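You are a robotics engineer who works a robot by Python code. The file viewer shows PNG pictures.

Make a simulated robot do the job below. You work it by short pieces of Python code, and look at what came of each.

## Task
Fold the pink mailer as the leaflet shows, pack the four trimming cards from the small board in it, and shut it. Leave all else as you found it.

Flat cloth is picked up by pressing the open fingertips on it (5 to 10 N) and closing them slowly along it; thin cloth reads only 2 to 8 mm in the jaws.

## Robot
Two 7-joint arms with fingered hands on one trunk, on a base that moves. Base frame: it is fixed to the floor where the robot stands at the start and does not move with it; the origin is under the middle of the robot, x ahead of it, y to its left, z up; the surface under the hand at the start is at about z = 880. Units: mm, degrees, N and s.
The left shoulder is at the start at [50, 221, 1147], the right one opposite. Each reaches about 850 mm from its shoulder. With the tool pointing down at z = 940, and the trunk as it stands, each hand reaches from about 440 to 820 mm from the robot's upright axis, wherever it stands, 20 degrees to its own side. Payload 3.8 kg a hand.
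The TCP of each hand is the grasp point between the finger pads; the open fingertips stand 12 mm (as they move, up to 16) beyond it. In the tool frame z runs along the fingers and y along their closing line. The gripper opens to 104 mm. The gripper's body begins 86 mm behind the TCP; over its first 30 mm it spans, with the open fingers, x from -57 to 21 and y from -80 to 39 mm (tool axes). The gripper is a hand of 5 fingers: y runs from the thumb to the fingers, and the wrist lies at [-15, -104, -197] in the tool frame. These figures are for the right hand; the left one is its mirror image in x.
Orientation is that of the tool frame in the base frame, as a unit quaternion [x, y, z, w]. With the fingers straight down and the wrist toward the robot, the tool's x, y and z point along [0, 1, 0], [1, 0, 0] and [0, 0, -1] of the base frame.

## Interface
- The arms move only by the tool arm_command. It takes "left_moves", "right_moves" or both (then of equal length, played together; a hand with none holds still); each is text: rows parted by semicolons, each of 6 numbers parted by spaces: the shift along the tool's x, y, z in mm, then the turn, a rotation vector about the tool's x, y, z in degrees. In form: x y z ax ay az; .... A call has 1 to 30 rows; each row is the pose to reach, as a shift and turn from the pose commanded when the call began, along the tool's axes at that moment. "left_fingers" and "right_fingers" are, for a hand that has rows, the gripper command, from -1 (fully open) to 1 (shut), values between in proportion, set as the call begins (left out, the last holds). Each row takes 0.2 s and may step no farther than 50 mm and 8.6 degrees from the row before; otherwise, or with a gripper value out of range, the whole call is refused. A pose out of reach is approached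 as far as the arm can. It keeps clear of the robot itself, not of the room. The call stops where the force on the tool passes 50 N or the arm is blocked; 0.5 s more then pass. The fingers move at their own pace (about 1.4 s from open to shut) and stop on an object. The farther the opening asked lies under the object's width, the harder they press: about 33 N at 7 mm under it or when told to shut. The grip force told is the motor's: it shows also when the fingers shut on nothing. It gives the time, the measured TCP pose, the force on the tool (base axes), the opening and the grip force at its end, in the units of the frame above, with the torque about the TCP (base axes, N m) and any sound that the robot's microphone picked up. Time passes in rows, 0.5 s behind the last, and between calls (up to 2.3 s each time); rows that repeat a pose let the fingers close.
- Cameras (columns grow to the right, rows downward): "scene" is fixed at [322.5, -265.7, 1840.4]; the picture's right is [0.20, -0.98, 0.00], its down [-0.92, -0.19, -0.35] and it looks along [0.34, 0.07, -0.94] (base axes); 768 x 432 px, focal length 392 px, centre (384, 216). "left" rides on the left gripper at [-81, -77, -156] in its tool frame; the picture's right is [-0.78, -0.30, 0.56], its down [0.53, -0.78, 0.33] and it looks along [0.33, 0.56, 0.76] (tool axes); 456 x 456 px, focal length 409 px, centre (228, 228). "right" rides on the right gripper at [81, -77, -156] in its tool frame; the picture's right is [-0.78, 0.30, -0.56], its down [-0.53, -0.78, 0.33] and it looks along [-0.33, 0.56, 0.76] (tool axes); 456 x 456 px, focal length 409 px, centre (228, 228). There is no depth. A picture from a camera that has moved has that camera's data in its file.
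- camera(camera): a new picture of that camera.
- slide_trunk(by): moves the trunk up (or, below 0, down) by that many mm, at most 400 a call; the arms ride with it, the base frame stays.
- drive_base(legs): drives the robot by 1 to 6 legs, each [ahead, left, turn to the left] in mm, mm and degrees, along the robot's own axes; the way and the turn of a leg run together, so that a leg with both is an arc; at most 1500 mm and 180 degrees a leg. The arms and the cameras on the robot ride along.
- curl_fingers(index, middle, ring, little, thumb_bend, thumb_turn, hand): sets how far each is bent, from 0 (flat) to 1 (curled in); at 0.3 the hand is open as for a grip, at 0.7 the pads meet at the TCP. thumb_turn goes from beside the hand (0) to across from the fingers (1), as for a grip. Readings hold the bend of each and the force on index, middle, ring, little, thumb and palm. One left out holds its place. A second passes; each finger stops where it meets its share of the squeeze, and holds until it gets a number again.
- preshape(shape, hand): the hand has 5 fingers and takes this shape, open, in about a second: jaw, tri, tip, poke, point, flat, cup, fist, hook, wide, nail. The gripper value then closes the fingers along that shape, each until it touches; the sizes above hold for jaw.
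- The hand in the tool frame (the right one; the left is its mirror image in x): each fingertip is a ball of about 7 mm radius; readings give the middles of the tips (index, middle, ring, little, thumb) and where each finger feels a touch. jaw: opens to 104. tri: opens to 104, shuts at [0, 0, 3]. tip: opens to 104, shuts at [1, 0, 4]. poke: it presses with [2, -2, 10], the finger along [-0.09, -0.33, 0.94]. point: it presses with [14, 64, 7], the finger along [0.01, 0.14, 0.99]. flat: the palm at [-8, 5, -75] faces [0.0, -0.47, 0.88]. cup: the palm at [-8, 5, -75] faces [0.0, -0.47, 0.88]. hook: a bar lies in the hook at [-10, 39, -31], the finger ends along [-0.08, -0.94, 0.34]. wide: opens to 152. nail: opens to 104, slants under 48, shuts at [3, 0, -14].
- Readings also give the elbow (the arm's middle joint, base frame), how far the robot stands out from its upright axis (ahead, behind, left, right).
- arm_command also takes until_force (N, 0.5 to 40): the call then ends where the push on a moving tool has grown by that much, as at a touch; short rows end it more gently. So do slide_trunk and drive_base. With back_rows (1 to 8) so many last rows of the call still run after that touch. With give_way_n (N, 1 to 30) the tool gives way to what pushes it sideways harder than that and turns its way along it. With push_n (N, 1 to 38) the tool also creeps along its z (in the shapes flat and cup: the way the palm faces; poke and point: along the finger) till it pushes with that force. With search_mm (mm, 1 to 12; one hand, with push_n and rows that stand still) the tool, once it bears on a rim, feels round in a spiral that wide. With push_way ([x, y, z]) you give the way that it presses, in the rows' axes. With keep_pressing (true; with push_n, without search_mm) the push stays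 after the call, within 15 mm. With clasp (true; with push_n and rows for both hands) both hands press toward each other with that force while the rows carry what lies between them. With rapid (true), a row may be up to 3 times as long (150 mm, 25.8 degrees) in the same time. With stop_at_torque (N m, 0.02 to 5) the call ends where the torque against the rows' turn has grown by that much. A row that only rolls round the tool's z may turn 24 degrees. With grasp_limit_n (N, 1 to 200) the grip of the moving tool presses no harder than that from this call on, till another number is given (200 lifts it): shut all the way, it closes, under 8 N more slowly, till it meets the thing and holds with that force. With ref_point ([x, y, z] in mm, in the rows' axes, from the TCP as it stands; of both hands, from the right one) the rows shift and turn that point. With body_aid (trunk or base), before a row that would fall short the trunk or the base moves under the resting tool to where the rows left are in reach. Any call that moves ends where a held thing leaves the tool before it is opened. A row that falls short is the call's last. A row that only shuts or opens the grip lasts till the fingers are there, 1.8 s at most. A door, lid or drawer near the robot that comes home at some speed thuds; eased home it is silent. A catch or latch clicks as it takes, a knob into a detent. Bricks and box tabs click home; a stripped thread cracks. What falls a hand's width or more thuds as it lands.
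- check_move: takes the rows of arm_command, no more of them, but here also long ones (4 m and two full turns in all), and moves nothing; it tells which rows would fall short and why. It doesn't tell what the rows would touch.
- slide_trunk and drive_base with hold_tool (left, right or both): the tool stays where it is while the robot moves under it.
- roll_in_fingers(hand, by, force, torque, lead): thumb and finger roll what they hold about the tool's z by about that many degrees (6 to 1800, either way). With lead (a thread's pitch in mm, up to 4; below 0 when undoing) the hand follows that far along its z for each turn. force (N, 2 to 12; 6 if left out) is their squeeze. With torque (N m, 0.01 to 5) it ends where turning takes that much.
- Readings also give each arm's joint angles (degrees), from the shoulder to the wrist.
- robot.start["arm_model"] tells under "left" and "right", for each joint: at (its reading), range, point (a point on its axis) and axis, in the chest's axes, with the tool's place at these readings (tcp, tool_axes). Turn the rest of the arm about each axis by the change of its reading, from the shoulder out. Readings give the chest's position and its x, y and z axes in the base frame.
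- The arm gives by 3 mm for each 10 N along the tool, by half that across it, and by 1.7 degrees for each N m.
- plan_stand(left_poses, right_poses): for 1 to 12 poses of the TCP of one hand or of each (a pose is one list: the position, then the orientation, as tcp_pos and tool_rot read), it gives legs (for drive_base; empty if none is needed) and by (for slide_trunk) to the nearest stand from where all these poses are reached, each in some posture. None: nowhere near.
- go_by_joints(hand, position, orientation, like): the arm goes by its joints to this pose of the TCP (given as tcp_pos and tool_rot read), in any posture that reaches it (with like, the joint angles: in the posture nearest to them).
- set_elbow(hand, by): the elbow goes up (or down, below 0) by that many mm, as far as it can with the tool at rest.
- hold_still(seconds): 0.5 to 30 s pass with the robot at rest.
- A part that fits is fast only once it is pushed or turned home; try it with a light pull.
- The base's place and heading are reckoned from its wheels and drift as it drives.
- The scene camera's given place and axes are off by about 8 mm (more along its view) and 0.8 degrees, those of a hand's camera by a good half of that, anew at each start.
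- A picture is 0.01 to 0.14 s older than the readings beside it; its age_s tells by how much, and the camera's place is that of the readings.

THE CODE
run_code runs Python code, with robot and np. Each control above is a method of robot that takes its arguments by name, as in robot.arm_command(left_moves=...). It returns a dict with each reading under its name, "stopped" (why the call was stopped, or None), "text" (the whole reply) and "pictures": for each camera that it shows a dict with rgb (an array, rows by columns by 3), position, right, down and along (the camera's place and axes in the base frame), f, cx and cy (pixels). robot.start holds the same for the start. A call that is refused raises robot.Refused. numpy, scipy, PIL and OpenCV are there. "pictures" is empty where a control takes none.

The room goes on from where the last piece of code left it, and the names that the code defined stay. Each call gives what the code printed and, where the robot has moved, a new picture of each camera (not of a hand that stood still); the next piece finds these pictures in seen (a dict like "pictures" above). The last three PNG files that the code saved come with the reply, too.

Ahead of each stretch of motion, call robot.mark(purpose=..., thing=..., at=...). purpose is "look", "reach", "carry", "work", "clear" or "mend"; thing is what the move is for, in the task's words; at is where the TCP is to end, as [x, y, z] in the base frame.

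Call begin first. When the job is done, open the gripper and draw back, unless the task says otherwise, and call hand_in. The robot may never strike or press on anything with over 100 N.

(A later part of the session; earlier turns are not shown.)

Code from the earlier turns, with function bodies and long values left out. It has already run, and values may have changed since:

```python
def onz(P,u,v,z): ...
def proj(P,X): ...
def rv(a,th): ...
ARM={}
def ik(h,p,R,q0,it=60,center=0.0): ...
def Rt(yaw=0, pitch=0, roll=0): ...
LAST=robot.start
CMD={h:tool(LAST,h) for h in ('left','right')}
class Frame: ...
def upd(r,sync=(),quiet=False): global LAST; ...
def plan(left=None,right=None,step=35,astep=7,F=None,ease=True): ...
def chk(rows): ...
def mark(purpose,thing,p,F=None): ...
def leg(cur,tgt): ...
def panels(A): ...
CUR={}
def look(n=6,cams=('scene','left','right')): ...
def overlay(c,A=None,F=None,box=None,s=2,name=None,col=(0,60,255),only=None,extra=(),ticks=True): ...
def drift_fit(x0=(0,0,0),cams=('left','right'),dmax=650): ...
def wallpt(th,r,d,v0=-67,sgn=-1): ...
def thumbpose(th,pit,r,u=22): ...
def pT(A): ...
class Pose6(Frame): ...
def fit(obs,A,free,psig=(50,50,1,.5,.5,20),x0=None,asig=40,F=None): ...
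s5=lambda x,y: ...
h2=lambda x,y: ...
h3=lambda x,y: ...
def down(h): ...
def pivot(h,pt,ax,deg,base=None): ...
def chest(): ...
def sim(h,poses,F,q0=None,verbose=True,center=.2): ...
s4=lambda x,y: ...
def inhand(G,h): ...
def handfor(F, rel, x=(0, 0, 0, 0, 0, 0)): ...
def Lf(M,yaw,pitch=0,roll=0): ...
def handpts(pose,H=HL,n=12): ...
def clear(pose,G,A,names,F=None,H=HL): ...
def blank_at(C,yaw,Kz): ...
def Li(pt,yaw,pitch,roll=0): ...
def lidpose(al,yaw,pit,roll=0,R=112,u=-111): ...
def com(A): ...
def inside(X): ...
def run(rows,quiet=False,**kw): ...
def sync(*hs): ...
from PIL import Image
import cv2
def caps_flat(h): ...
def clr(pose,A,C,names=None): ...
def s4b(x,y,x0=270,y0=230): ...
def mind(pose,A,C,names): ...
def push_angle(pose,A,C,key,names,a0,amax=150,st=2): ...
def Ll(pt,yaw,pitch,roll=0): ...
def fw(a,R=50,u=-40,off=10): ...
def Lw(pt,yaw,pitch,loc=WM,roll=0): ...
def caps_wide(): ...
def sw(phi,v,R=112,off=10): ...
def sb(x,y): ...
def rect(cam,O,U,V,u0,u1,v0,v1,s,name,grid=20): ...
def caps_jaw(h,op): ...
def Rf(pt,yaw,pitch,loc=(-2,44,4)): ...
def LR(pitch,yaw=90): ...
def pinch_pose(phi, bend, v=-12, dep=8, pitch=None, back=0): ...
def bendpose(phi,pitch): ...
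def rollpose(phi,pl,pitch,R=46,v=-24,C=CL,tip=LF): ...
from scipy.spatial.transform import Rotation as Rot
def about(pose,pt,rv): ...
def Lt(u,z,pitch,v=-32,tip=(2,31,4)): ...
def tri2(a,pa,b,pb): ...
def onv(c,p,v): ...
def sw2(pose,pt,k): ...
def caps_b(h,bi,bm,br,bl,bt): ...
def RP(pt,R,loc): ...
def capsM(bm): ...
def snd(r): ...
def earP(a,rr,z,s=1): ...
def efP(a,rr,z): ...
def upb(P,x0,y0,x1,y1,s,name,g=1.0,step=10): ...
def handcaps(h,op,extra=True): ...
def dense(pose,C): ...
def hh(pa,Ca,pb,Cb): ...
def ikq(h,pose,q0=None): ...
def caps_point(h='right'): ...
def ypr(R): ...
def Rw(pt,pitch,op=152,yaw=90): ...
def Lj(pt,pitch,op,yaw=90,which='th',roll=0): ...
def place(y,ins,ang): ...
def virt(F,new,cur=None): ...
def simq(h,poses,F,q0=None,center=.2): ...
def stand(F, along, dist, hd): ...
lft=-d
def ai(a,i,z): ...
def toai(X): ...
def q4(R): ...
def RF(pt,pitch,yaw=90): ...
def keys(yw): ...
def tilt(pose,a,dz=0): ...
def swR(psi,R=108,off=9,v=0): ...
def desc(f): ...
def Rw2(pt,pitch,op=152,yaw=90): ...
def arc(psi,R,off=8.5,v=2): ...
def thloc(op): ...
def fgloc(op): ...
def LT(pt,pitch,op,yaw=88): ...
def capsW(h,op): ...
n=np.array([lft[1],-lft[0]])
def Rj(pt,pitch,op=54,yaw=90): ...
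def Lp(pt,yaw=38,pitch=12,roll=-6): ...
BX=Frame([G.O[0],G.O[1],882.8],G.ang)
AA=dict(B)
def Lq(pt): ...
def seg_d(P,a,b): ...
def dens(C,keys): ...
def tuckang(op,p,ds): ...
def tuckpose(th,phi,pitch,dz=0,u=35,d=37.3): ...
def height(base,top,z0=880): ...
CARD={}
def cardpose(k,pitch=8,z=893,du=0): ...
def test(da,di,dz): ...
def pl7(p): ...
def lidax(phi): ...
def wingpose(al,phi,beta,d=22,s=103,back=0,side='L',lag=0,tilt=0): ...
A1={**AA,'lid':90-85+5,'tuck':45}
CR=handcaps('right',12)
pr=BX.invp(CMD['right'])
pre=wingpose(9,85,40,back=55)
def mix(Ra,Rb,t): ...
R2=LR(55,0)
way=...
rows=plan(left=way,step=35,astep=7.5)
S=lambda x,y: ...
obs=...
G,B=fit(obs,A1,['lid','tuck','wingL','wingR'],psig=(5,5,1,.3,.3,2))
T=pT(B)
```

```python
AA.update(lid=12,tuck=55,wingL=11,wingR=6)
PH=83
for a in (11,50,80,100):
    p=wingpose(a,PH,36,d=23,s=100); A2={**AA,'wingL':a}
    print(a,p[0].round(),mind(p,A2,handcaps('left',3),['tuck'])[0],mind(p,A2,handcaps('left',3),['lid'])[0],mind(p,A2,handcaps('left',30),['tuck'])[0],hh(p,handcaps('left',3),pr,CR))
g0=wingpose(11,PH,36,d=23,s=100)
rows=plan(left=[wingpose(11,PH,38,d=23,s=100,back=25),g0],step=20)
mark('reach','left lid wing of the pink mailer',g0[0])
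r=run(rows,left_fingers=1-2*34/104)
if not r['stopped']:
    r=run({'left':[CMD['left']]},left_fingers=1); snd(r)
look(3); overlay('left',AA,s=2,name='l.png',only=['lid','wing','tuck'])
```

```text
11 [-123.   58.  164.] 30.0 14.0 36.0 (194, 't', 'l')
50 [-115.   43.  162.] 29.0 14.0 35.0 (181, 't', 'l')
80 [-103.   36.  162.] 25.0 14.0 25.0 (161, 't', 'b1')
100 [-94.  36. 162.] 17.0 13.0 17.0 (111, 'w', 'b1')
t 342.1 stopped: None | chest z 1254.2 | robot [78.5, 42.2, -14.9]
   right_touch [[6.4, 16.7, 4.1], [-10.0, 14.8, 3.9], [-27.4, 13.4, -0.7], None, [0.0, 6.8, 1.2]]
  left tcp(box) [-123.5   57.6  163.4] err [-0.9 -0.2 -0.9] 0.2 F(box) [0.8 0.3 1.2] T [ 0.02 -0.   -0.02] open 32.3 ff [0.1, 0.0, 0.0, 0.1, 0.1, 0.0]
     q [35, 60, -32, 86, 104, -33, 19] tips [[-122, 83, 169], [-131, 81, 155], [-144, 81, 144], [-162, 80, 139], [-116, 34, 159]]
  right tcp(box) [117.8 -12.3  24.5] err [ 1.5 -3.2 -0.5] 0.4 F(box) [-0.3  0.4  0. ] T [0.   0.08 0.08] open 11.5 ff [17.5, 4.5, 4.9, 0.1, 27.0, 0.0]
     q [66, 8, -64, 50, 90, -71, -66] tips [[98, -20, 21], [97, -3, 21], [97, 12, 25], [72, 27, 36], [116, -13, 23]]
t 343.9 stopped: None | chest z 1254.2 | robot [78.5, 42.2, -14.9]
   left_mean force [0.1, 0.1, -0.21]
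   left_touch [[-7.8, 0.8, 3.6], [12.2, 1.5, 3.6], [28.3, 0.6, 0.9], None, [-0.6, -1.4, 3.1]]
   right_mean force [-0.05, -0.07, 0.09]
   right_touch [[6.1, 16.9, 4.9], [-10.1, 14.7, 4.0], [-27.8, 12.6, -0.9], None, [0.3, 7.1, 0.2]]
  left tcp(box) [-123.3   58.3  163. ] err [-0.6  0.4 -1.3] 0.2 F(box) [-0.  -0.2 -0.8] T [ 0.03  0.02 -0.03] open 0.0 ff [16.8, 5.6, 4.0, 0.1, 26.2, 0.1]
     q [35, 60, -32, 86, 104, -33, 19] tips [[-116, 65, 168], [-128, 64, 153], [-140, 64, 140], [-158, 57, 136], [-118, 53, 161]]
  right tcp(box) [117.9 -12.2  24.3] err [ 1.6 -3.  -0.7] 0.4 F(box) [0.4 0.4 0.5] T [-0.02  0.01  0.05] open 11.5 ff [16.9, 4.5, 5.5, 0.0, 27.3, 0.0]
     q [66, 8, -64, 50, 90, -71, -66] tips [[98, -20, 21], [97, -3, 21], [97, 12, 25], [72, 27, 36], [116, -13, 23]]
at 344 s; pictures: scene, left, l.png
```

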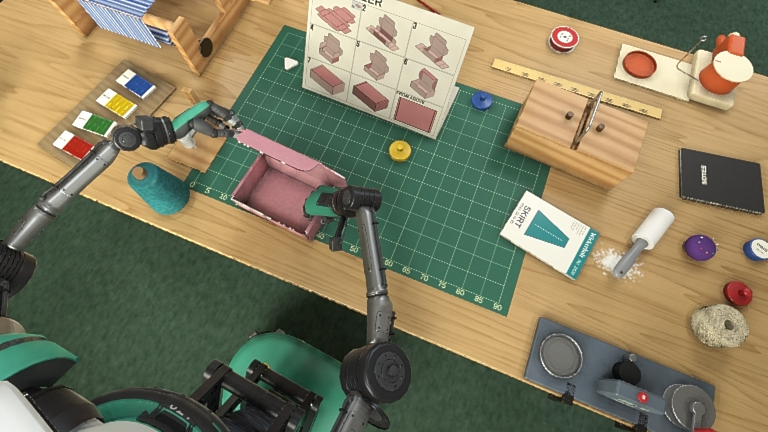

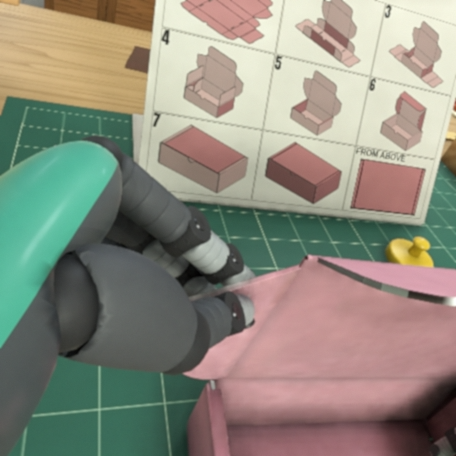

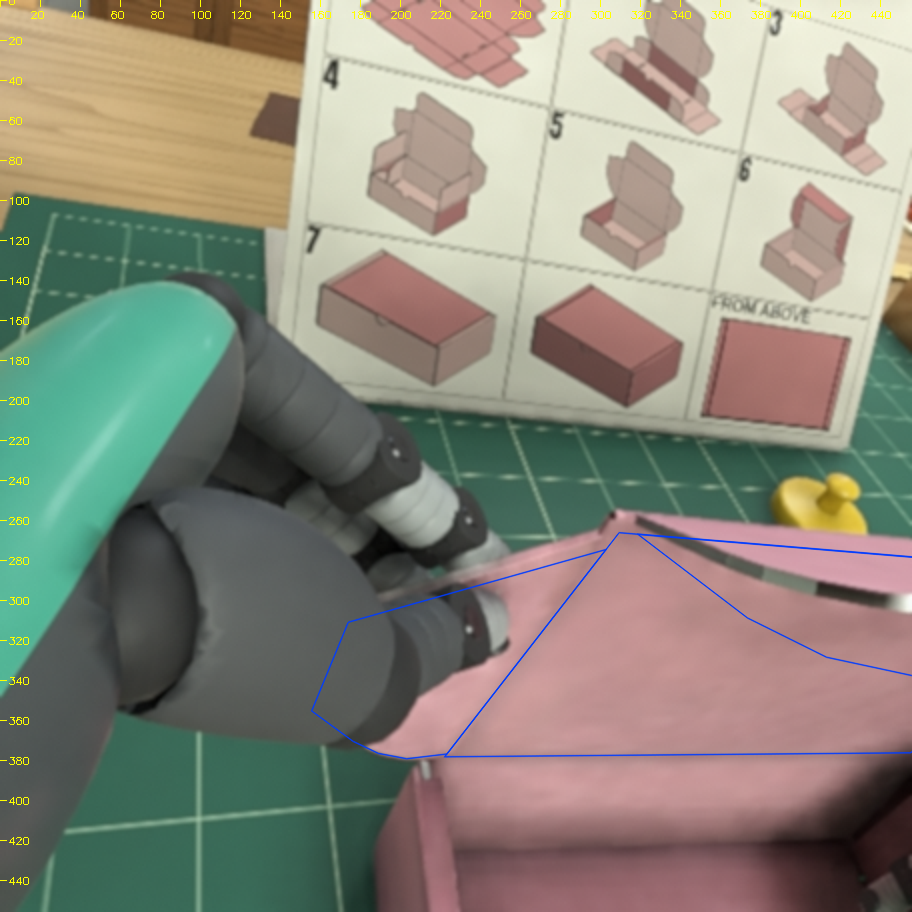

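```python
way=[wingpose(a,np.interp(a,[11,100],[83,86]),36,d=23,s=100) for a in (25,40,55,70,85,100)]
rows=plan(left=way,step=20,astep=7.5)
if chk(rows):
    mark('work','left lid wing of the pink mailer',way[-1][0])
    r=run(rows); snd(r)
    look(3); A2={**AA,'wingL':100,'lid':9}
    overlay('left',A2,s=2,name='l.png',only=['lid','wing','tuck']); overlay('scene',A2,box=(180,80,420,260),s=5,name='s.png',only=['lid','wing','tuck','floor'])
```

```text
13 rows: every row is in reach
t 347.1 stopped: None | chest z 1253.4 | robot [78.5, 42.2, -14.9]
   left_touch [[-5.9, 1.1, 5.1], [12.6, 0.9, 2.7], [28.6, 1.7, -0.6], None, [0.7, -2.3, 3.1]]
   right_touch [[6.6, 17.4, 4.6], [-9.7, 15.4, 4.4], [-26.1, 14.1, 0.6], None, [-0.1, 6.9, 1.0]]
  left tcp(box) [-93.3  41.7 163.8] err [0.7 0.8 0.4] 0.4 F(box) [ 2.  -2.   0.6] T [-0.11  0.14 -0.13] open 0.0 ff [17.5, 8.7, 6.0, 0.0, 33.9, 0.1]
     q [32, 17, -31, 101, -35, -100, 136] tips [[-99, 47, 166], [-99, 37, 150], [-98, 25, 139], [-90, 9, 135], [-88, 45, 162]]
  right tcp(box) [118.1 -11.4  24.8] err [ 1.8 -2.2 -0.2] 0.3 F(box) [-0.3  0.1  2.3] T [-0.03  0.09  0.11] open 11.1 ff [17.2, 5.2, 5.2, 0.0, 26.4, 0.0]
     q [66, 8, -64, 50, 90, -71, -66] tips [[98, -19, 21], [97, -2, 22], [97, 13, 25], [72, 27, 37], [116, -12, 23]]
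at 347 s; pictures: scene, left, l.png, s.png
```

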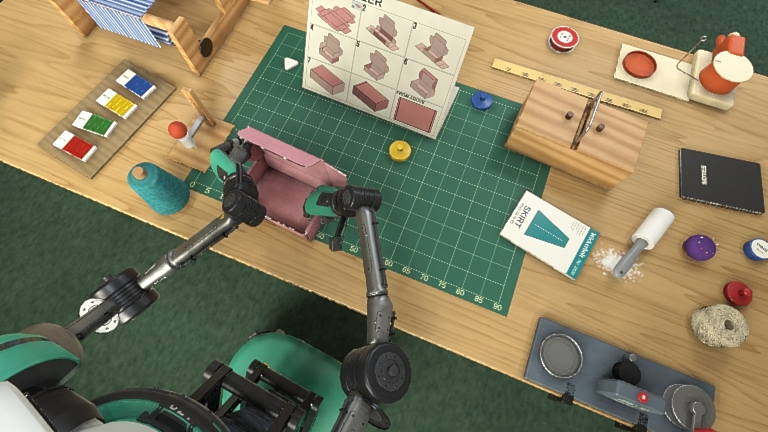

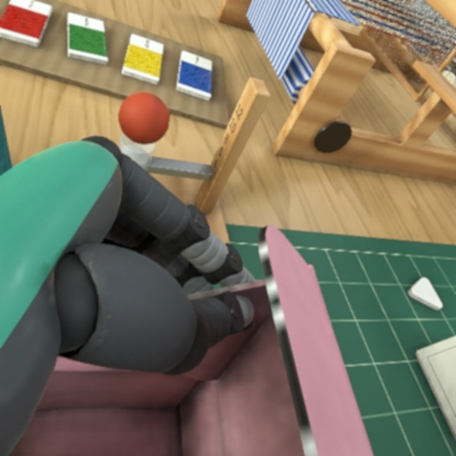

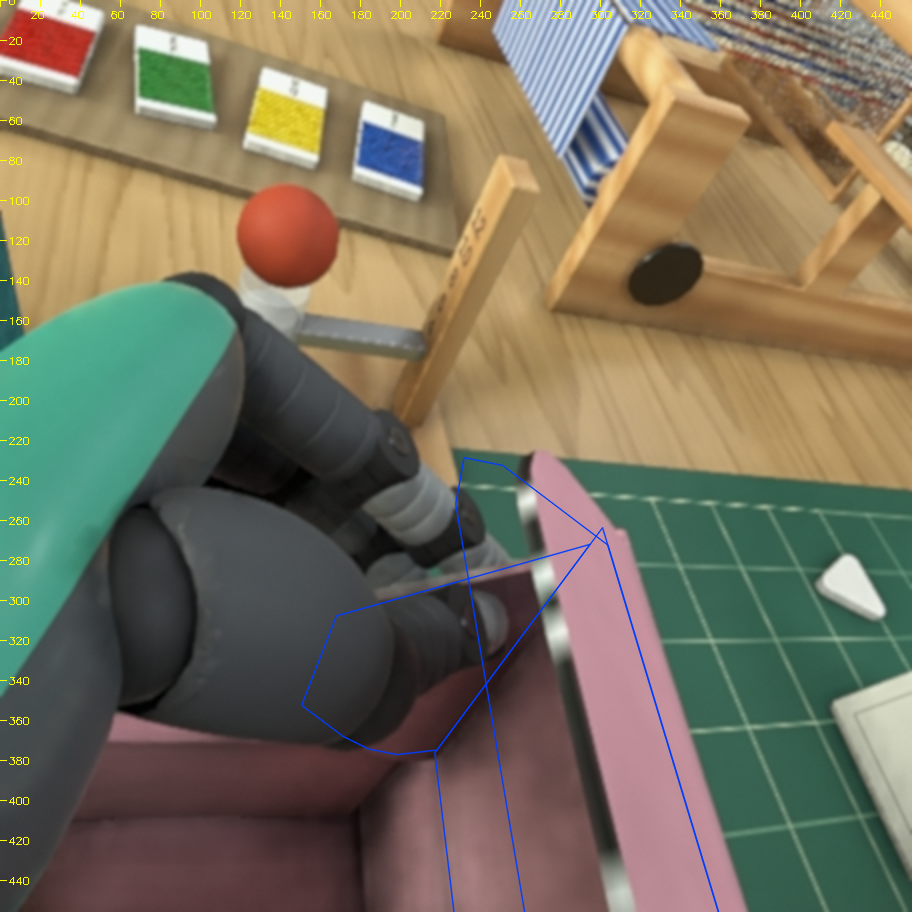

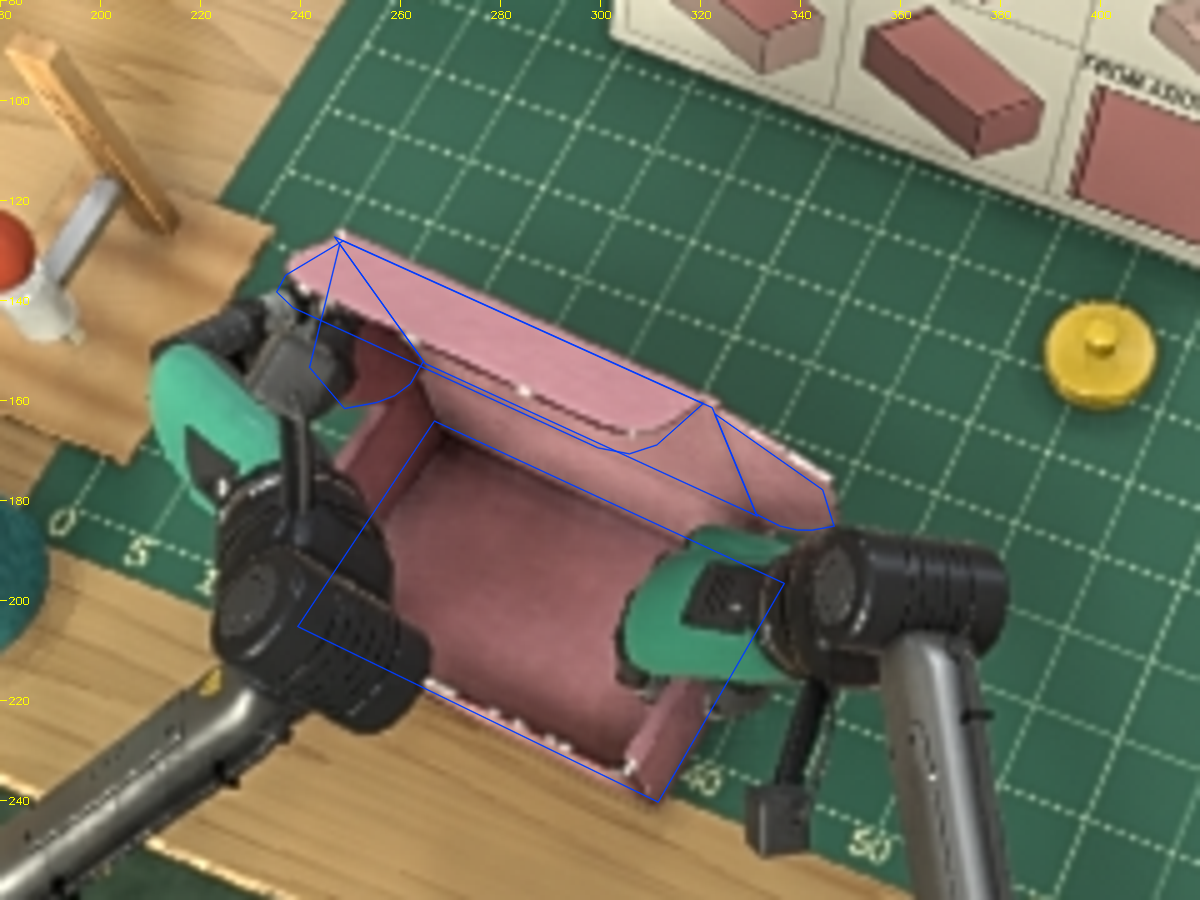

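```python
look(8,('scene','left'))
PL1=dict(CUR['left']); PS1=dict(CUR['scene'])
def cardbox(c,ang,L=105,W=50,z0=888,z1=897):
    F=Frame([c[0],c[1],0],ang); return F.p(np.array([[sx*L/2,sy*W/2,z] for z in (z1,z0) for sx,sy in ((-1,-1),(1,-1),(1,1),(-1,1))]))
ex=[x for k in CARD for x in cardbox(*CARD[k])]
overlay('left',box=(0,0,240,120),s=6,name='l.png',extra=ex)
overlay('scene',box=(30,50,190,190),s=7,name='s.png',extra=ex)
```

```text
at 347 s; pictures: l.png, s.png
```

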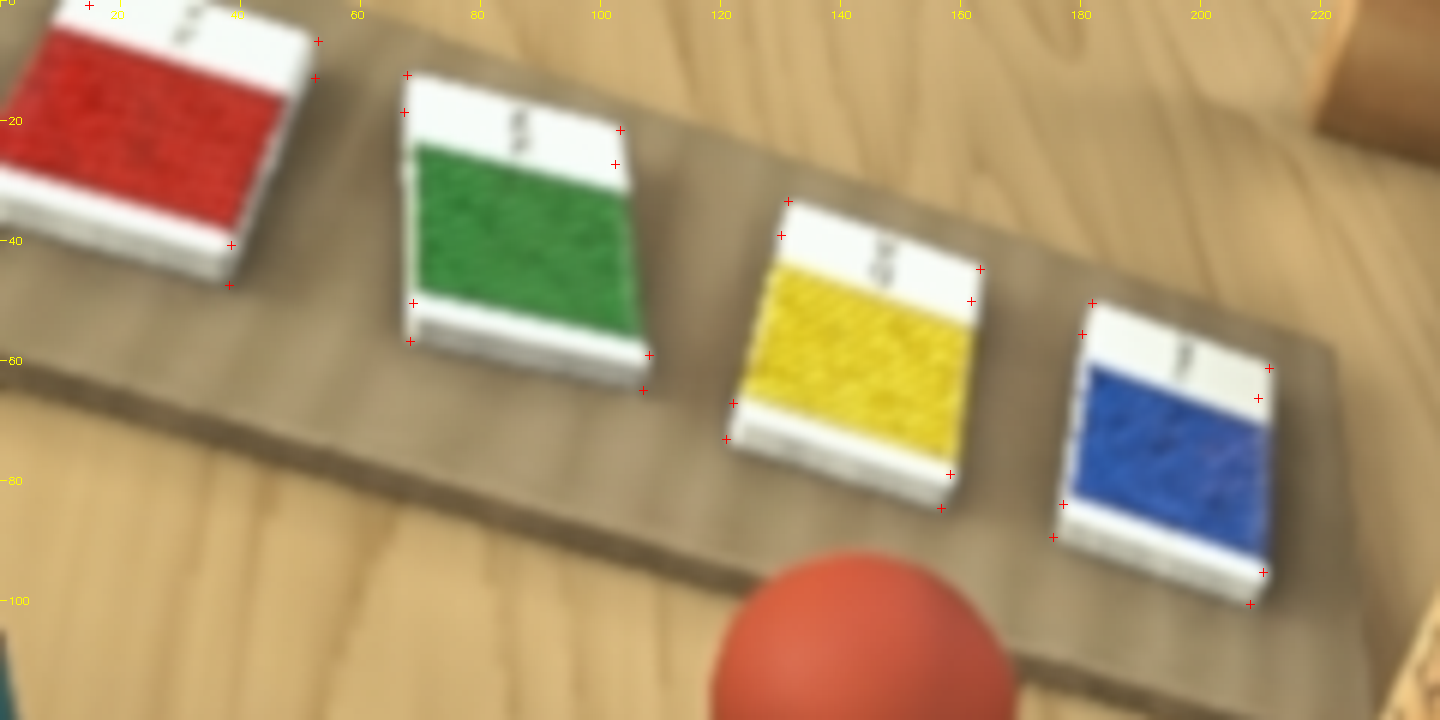

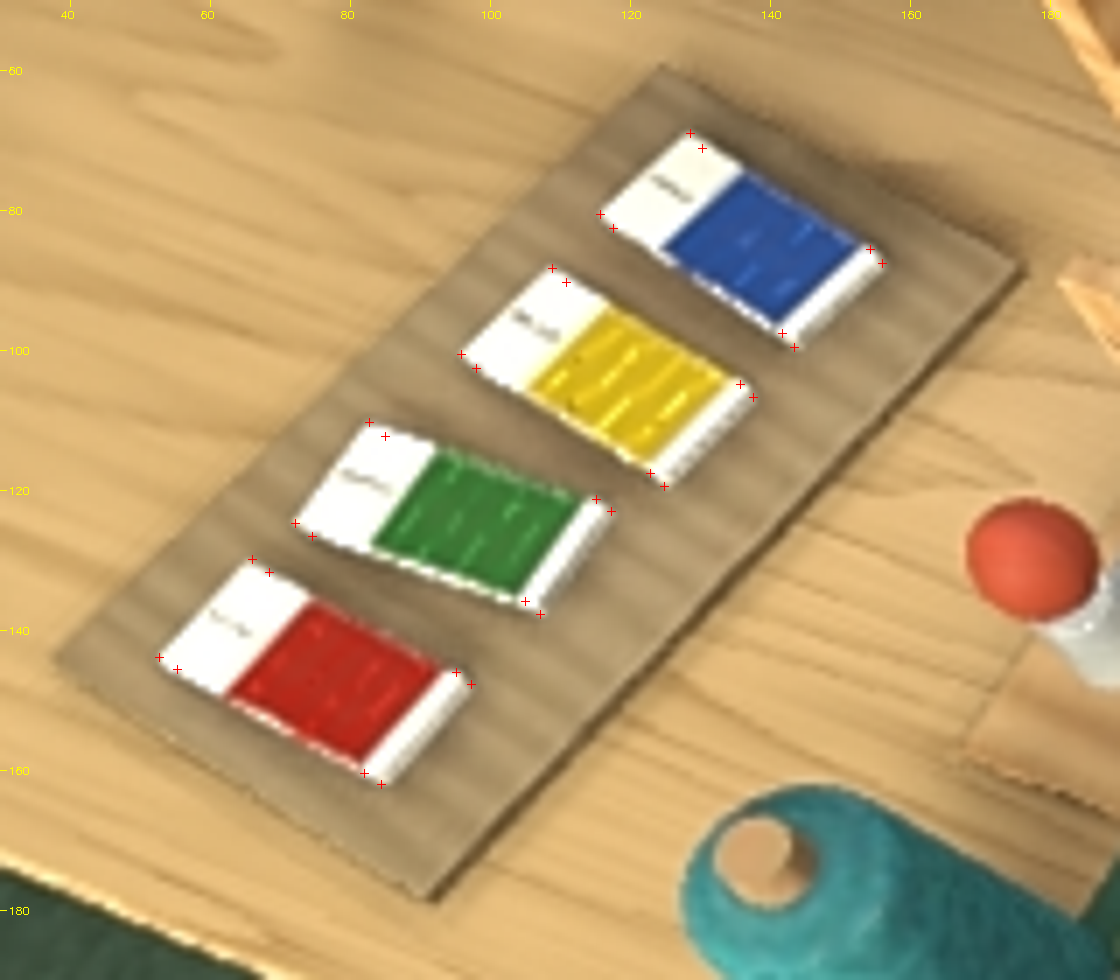

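```python
AA.update(tuck=46,wingL=45,lid=11)
print(n,lft)
def reach_at(h,pose,dl=0,di=0,dth=0,dz=0,q0=None):
    cp,ch=chest(); b=np.array(LAST['robot x, y, heading']); o=np.array([b[0],b[1],0]); Rz=rv([0,0,1],np.radians(dth))
    cp2=o+Rz@(cp-o)+np.r_[dl*lft[:2]+di*n[:2],dz]; ch2=Rz@ch
    q=np.array(LAST[h+'_joint angles'] if q0 is None else q0)
    q,e,P=ik(h,ch2.T@(pose[0]-cp2),ch2.T@pose[1],q,80,center=.2); rg=ARM[h]['rg']
    return round(np.linalg.norm(P[5]-P[1])),round(e),round(np.minimum(q-rg[:,0],rg[:,1]-q).min())
qL=[40,40,-30,70,60,-50,0]
for dl,di,dth,dz in [(300,10,0,-80),(330,10,0,0),(330,10,0,-80),(340,10,0,0),(320,10,-10,0),(320,10,10,0),(300,10,0,-140),(270,10,0,-140)]:
    print((dl,di,dth,dz),'blue',reach_at('left',cardpose('blue',0,894),dl,di,dth,dz,qL),'red',reach_at('left',cardpose('red',0,894),dl,di,dth,dz,qL),'box',reach_at('left',BX.w((np.array([-15,-5,5.]),LR(0,0))),dl,di,dth,dz,qL),'R',reach_at('right',CMD['right'],dl,di,dth,dz))
```

```text
[ 0.98 -0.18] [0.18 0.98]
(300, 10, 0, -80) blue (607, 0, 35) red (407, 0, 33) box (551, 0, 14) R (581, 0, 23)
(330, 10, 0, 0) blue (613, 0, 29) red (415, 0, 36) box (589, 0, 6) R (605, 0, 26)
(330, 10, 0, -80) blue (597, 0, 42) red (391, 0, 30) box (572, 0, 9) R (591, 0, 21)
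(340, 10, 0, 0) blue (610, 0, 32) red (410, 0, 35) box (596, 0, 4) R (609, 0, 25)
(320, 10, -10, 0) blue (585, 0, 49) red (397, 0, 32) box (551, 0, 21) R (622, 83, 13)
(320, 10, 10, 0) blue (622, 134, 15) red (449, 0, 45) box (603, 58, 2) R (568, 0, 31)
(300, 10, 0, -140) blue (602, 0, 39) red (400, 0, 33) box (545, 0, 15) R (577, 0, 19)
(270, 10, 0, -140) blue (613, 0, 30) red (418, 0, 35) box (526, 0, 20) R (569, 0, 21)
at 347 s; pictures: none, as the robot has not moved
```

```python
cur=BX.invp(CMD['left']); Rend=Rt(0,0,0)
Rend=BX.invp(cardpose('red',0))[1]; print(BX.invp(cardpose('red',0))[0])
z=cur[1][:,2]
way=[(cur[0]-z*50+[-5,0,0],cur[1]),(np.array([-150,-35,215.]),mix(cur[1],Rend,.4)),(np.array([-285,-80,205.]),Rend)]
rows=plan(left=way,step=35,astep=7.8)
for p in rows['left']:
    pb=BX.invp(p); print(pb[0].round(),mind(pb,AA,handcaps('left',60),['tuck','lid'])[0],mind(pb,AA,handcaps('left',60),['wingL'])[0],hh(pb,handcaps('left',60),pr,CR))
sim('left',way,BX)
if chk(rows):
    mark('clear','left lid wing of the pink mailer',way[-1][0])
    r=run(rows,left_fingers=1-2*62/104); snd(r)
    look(3); overlay('scene',AA,box=(180,80,420,260),s=5,name='s.png',only=['lid','wing','tuck','floor'])
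```

```text
[-599.84 -119.74   10.2 ]
[-92.  27. 172.] 18.0 0.0 (121, 'w', 'cam')
[-92.  -1. 190.] 27.0 29.0 (138, 'w', 'cam')
[-104.  -13.  202.] 29.0 44.0 (155, 't', 'b1')
[-113.  -19.  207.] 34.0 51.0 (166, 't', 'b1')
[-121.  -23.  210.] 40.0 57.0 (176, 't', 'b1')
[-129.  -26.  212.] 48.0 63.0 (187, 't', 'b1')
[-137.  -30.  214.] 57.0 68.0 (198, 't', 'b1')
[-147.  -34.  215.] 68.0 72.0 (210, 't', 'b1')
[-159.  -39.  215.] 82.0 77.0 (224, 't', 'b1')
[-171.  -43.  215.] 97.0 82.0 (240, 't', 'b1')
[-184.  -48.  215.] 111.0 89.0 (256, 't', 'b1')
[-198.  -53.  214.] 121.0 96.0 (274, 't', 'b1')
[-212.  -58.  214.] 132.0 104.0 (292, 't', 'b1')
[-227.  -63.  213.] 144.0 113.0 (312, 't', 'b1')
[-243.  -68.  211.] 156.0 123.0 (331, 't', 'b1')
[-259.  -73.  209.] 167.0 134.0 (345, 'i', 'b1')
[-276.  -78.  207.] 178.0 145.0 (356, 'i', 'l')
[-285.  -80.  205.] 183.0 150.0 (362, 'i', 'l')
  e0 m22 [20, -1, -17, 112, -54, -93, 117] reach 397 elbow [ -52. -413.   99.]
  e0 m14 [15, 13, 2, 130, -13, -89, 64] reach 316 elbow [-135. -435.   98.]
  e0 m37 [7, 70, 14, 107, 69, -77, 10] reach 417 elbow [-346. -486.  279.]
18 rows: every row is in reach
t 351.1 stopped: None | chest z 1252.5 | robot [78.5, 42.2, -14.9]
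   right_touch [[5.9, 16.9, 3.9], [-10.4, 15.7, 3.4], [-27.4, 15.2, -0.7], None, [0.1, 7.8, 0.5]]
  left tcp(box) [-284.8  -79.5  204.2] err [ 0.2  0.5 -0.8] 0.5 F(box) [-0.4  0.6 -0.1] T [0.02 0.01 0.02] open 60.5 ff [0.0, 0.1, 0.0, 0.0, 0.0, 0.1]
     q [9, 68, 14, 107, 68, -79, 9] tips [[-277, -43, 199], [-294, -41, 201], [-311, -39, 203], [-324, -38, 217], [-286, -118, 201]]
  right tcp(box) [119.4 -12.   24.9] err [ 3.  -2.8 -0.1] 0.5 F(box) [-0.6 -0.6 -0.4] T [-0.03  0.02  0.03] open 11.8 ff [16.7, 5.3, 4.1, 0.0, 26.1, 0.1]
     q [66, 8, -64, 50, 90, -71, -66] tips [[100, -20, 22], [99, -3, 22], [98, 13, 25], [74, 27, 37], [117, -12, 23]]
at 351 s; pictures: scene, left, s.png
```

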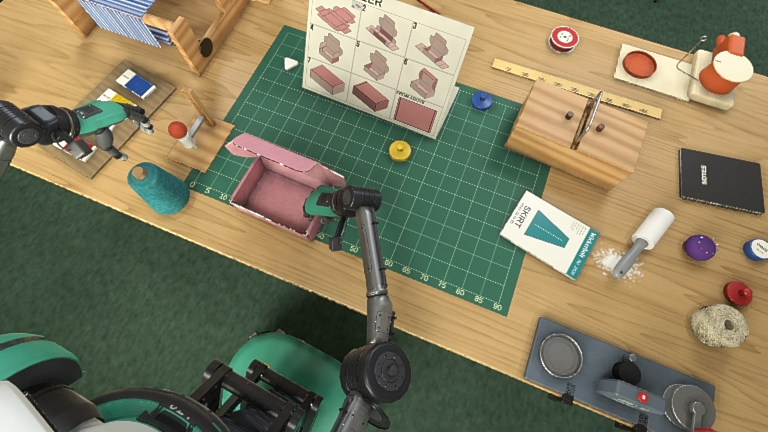

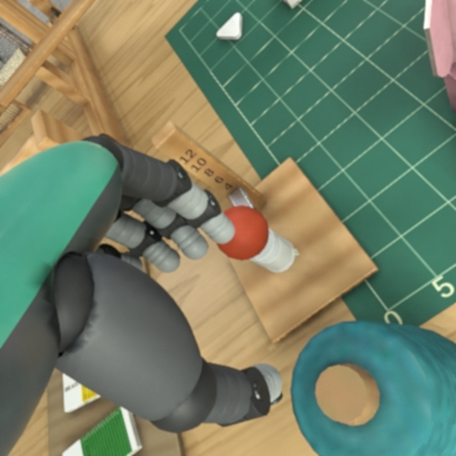

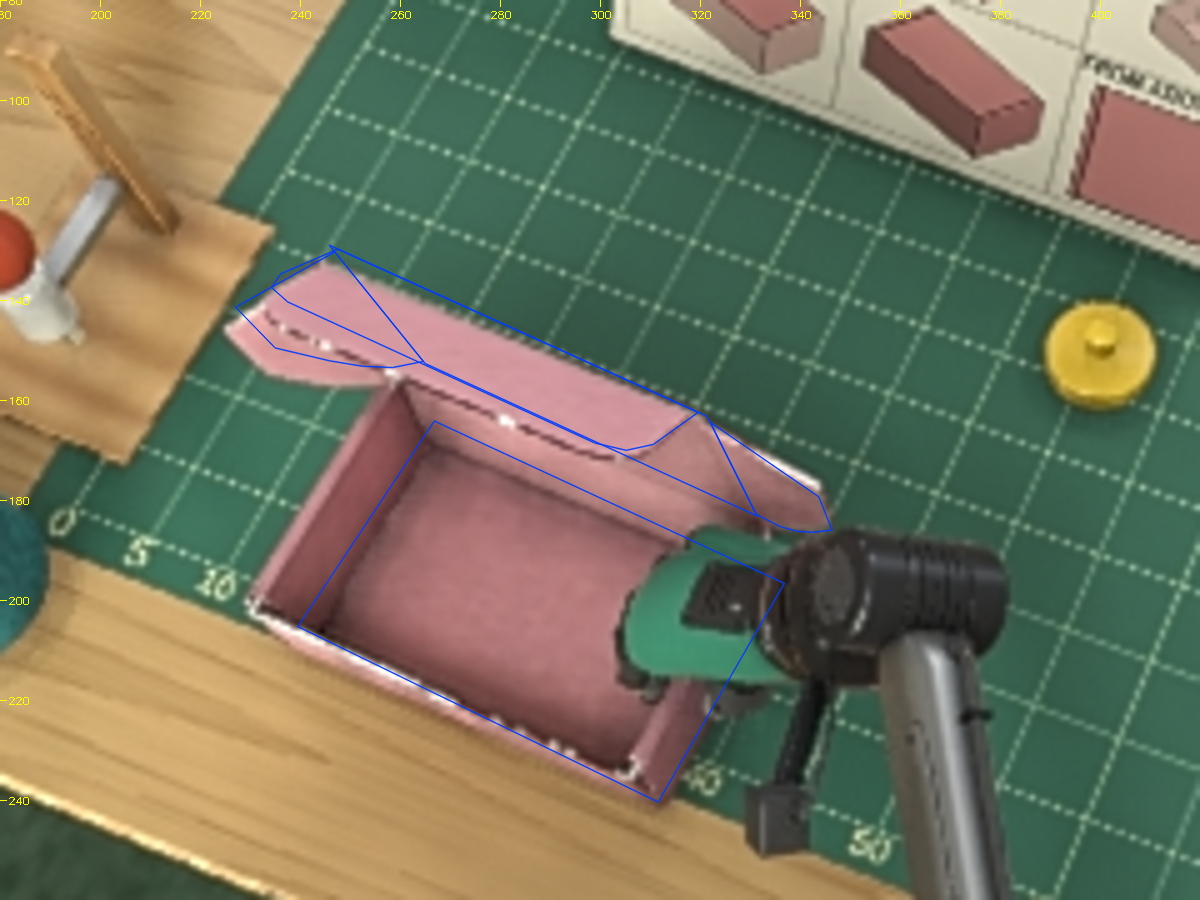

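```python
cur=LAST['robot x, y, heading']; tg=np.array(cur[:2])+300*lft+8*n
L=leg(cur,[tg[0],tg[1],cur[2]]); print(L,toai(np.r_[tg,0]))
pe=BX.inv(CMD['left'][0]+np.r_[300*lft+8*n,0]); mark('reach','red trimming card',pe)
r=robot.drive_base(legs=[L],hold_tool='right'); upd(r,sync=('left','right')); snd(r)
look(4)
ex=[x for k in CARD for x in cardbox(*CARD[k])]
overlay('left',s=2,name='l.png',extra=ex); overlay('scene',AA,box=(20,40,420,280),s=3,name='s.png',extra=ex,only=['lid','wing','tuck','floor'])
```

```text
[-16.292818518704895, 299.66405200610325, 0.0] [ 264. -362.]
t 357.8 stopped: None | chest z 1252.8 | robot [136.3, 332.0, -14.7]
   right_touch [[6.1, 16.9, 3.4], [-11.0, 15.4, 2.8], [-26.8, 13.5, -0.4], None, [0.5, 7.3, 1.2]]
  left tcp(box) [-579.   -88.8  204.5] err [0. 0. 0.] 0.0 F(box) [ 0.4 -0.3  0.2] T [0.04 0.01 0.03] open 60.5 ff [0.1, 0.1, 0.0, 0.1, 0.0, 0.0]
     q [9, 68, 14, 107, 68, -79, 9] tips [[-572, -53, 200], [-588, -51, 201], [-605, -49, 204], [-619, -47, 217], [-580, -127, 202]]
  right tcp(box) [125.  -10.3  23.7] err [0. 0. 0.] 0.0 F(box) [ 0.3 -0.7  0.3] T [-0.01  0.06 -0.01] open 11.9 ff [17.4, 5.1, 3.2, 0.0, 25.5, 0.0]
     q [64, 33, -54, 44, 97, -88, -94] tips [[104, -18, 20], [104, -1, 20], [103, 16, 23], [79, 28, 36], [122, -12, 23]]
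at 358 s; pictures: scene, right, left, l.png, s.png
```

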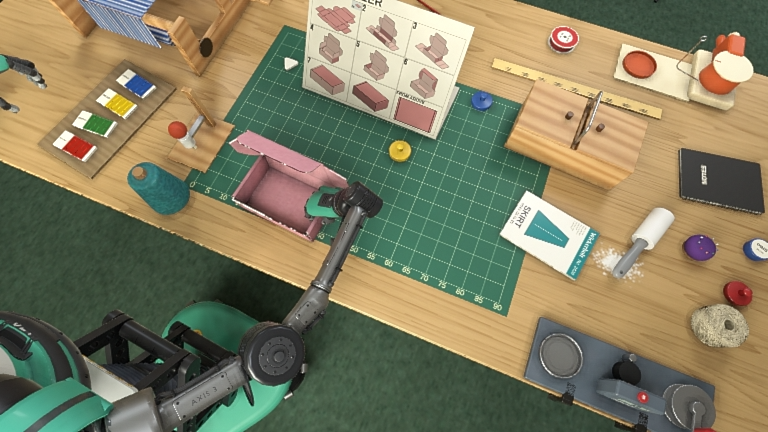

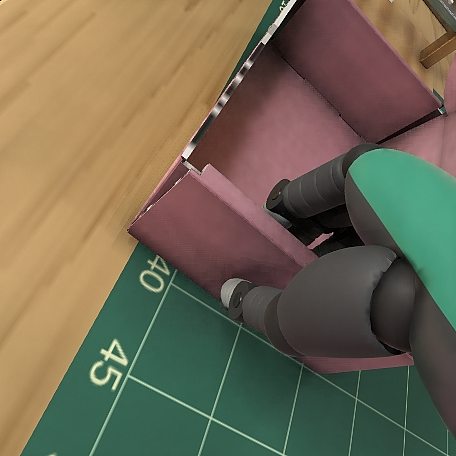

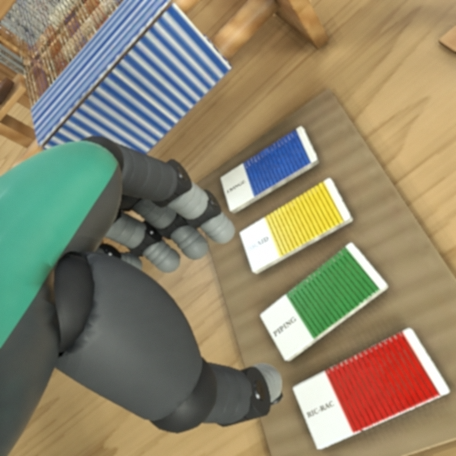

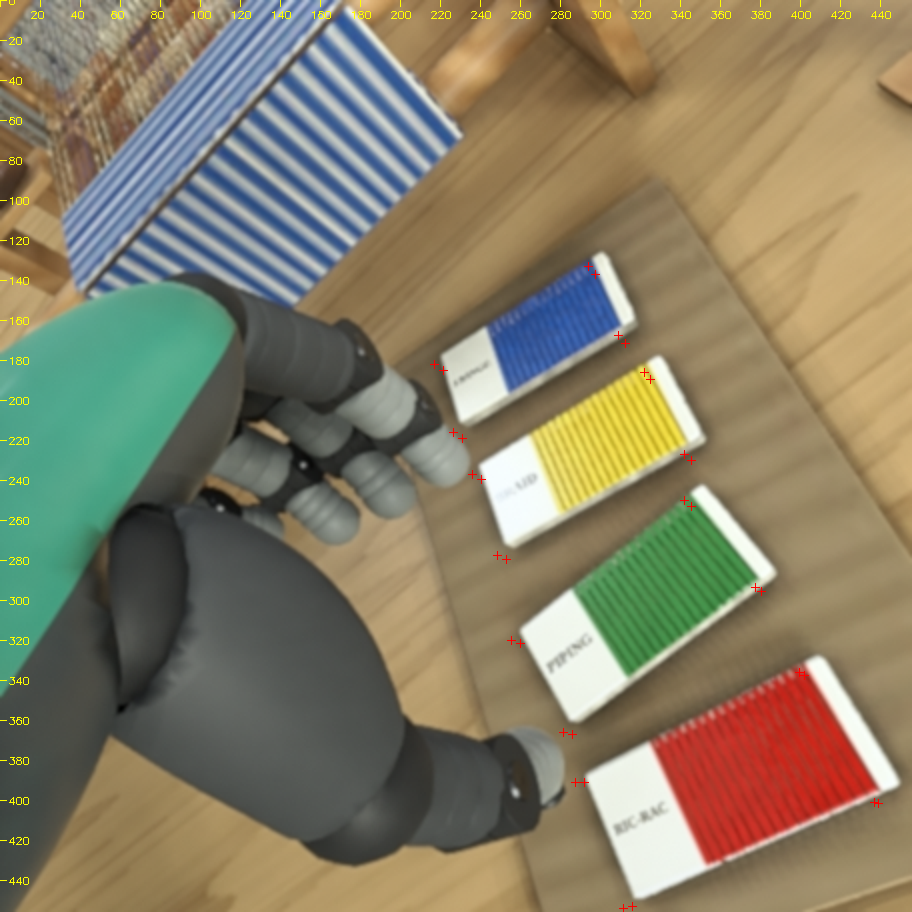

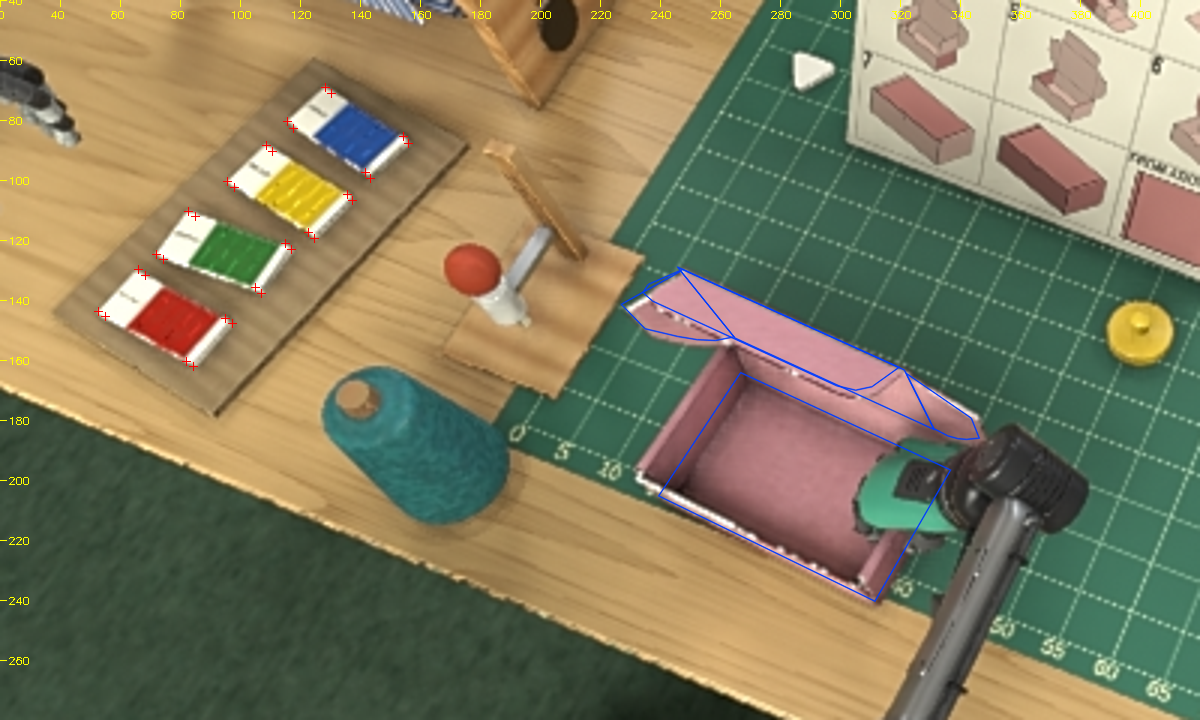

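```python
look(8)
PL2=dict(CUR['left'])
from scipy import ndimage as ndi
def card_edges(P,c,ang,z=897,L=105,W=50,rng=12,sides=(0,1,2,3)):
    # rectify top plane and return image
    F=Frame([c[0],c[1],z],ang); xs=np.arange(-75,75,.25); ys=np.arange(45,-45,-.25); X,Y=np.meshgrid(xs,ys)
    uv=proj(P,F.p(np.c_[X.ravel(),Y.ravel(),np.zeros(X.size)])).reshape(X.shape+(2,)).astype(np.float32)-.5
    im=cv2.remap(P['rgb'],uv[...,0],uv[...,1],cv2.INTER_CUBIC)
    cv2.rectangle(im,(int((75-L/2)*4),int((45-W/2)*4)),(int((75+L/2)*4),int((45+W/2)*4)),(255,0,255),1)
    return im
ims=[card_edges(PL2,*CARD[k]) for k in CARD]
Image.fromarray(np.vstack([np.hstack(ims[:2]),np.hstack(ims[2:])])).save('c.png')
overlay('scene',box=(60,0,260,110),s=6,name='s.png')
overlay('right',AA,s=2,name='r.png')
```

```text
at 358 s; pictures: c.png, s.png, r.png
```

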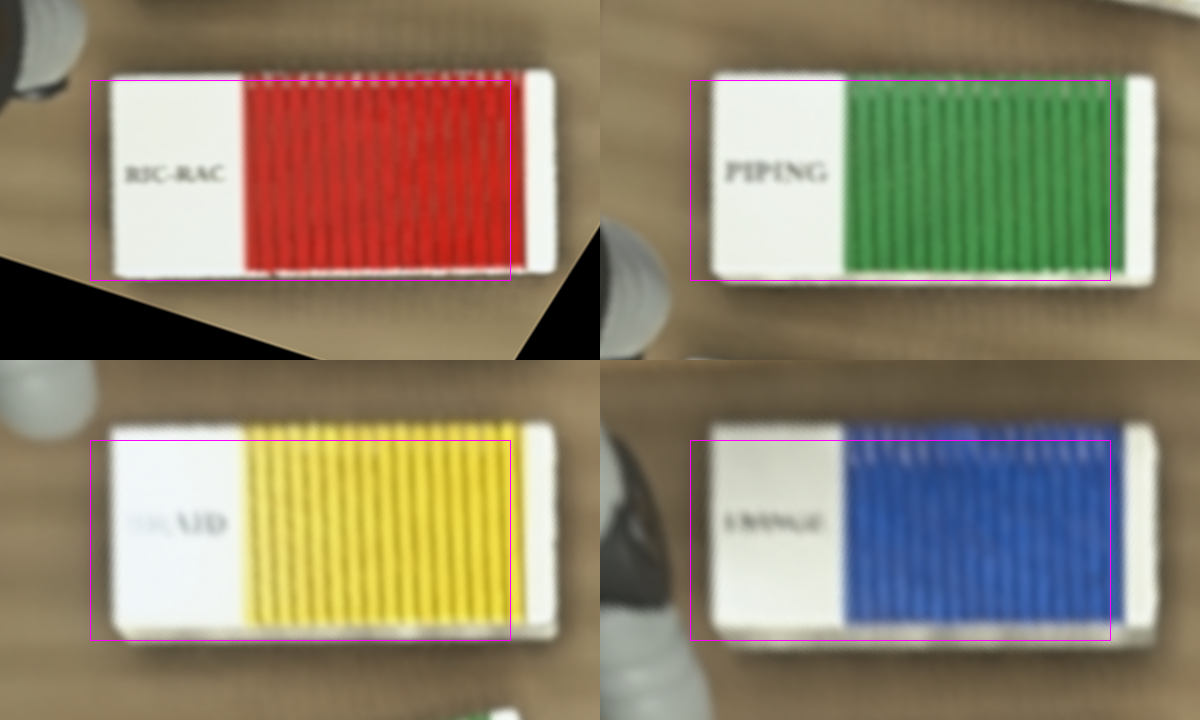

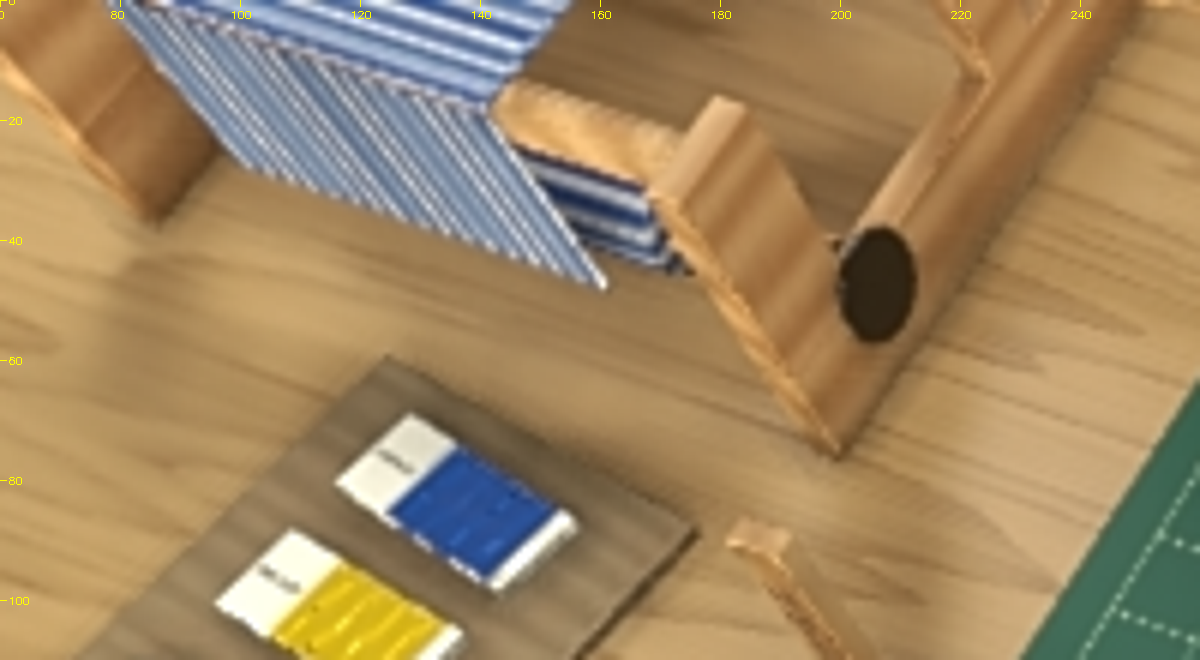

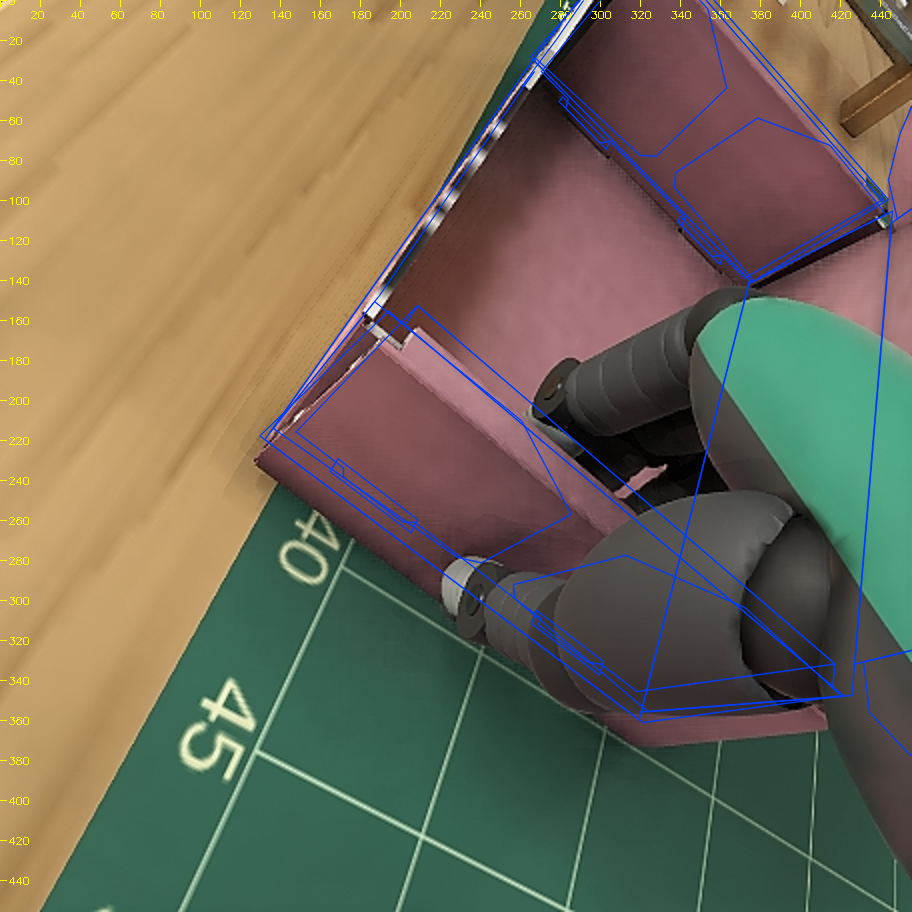

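```python
for k,(du,dv) in dict(red=(8.5,1.75),green=(8.5,1.9),yellow=(8.5,3.9),blue=(8.6,4.1)).items():
    c,ang=CARD[k]; F=Frame([c[0],c[1],897],ang); CARD[k]=(F.p([du,dv,0]),ang+(0.4 if k=='red' else 0))
for px in [(199.5,76.5),(85.5,37.5),(124.5,59.5),(176,88)]: print(px,BX.inv(onz(CUR['scene'],*px,880)).round())
print([ (k,BX.inv(CARD[k][0]).round(1)) for k in CARD])
mark('reach','red trimming card',BX.inv(CMD['left'][0])-[0,0,80])
r=robot.slide_trunk(by=-80,hold_tool='right'); upd(r,sync=('left','right')); snd(r)
look(8); PL3=dict(CUR['left'])
ims=[card_edges(PL3,*CARD[k],L=110) for k in CARD]
Image.fromarray(np.vstack([np.hstack(ims[:2]),np.hstack(ims[2:])])).save('c.png')
```

```text
(199.5, 76.5) [-444.  228.   -3.]
(85.5, 37.5) [-844.  194.   -3.]
(124.5, 59.5) [-682.  179.   -3.]
(176, 88) [-481.  163.   -3.]
[('red', array([-591.3, -118.3,   14.2])), ('green', array([-589.8,  -38.4,   14.2])), ('yellow', array([-578.3,   42. ,   14.2])), ('blue', array([-572.3,  120.4,   14.2]))]
t 359.8 stopped: None | chest z 1172.7 | robot [136.3, 332.0, -14.7]
   right_touch [[7.6, 17.2, 5.3], [-9.8, 15.6, 2.9], [-27.2, 12.9, -1.4], None, [1.4, 6.8, 1.9]]
  left tcp(box) [-579.2  -89.8  124.7] err [0. 0. 0.] 0.0 F(box) [-0.2 -0.6  0.3] T [-0.02 -0.    0.01] open 60.5 ff [0.1, 0.1, 0.0, 0.0, 0.1, 0.0]
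     q [10, 62, 22, 111, 64, -85, 7] tips [[-572, -54, 120], [-588, -52, 121], [-605, -50, 124], [-619, -49, 137], [-580, -128, 122]]
  right tcp(box) [125.3 -11.4  23.3] err [0. 0. 0.] 0.0 F(box) [ 0.4 -0.2  0.4] T [-0.02  0.03 -0.01] open 12.1 ff [18.1, 5.9, 3.9, 0.0, 27.9, 0.0]
     q [69, 42, -50, 62, 99, -93, -82] tips [[105, -21, 19], [104, -3, 20], [105, 14, 24], [80, 27, 35], [123, -12, 22]]
at 360 s; pictures: scene, left, c.png
```

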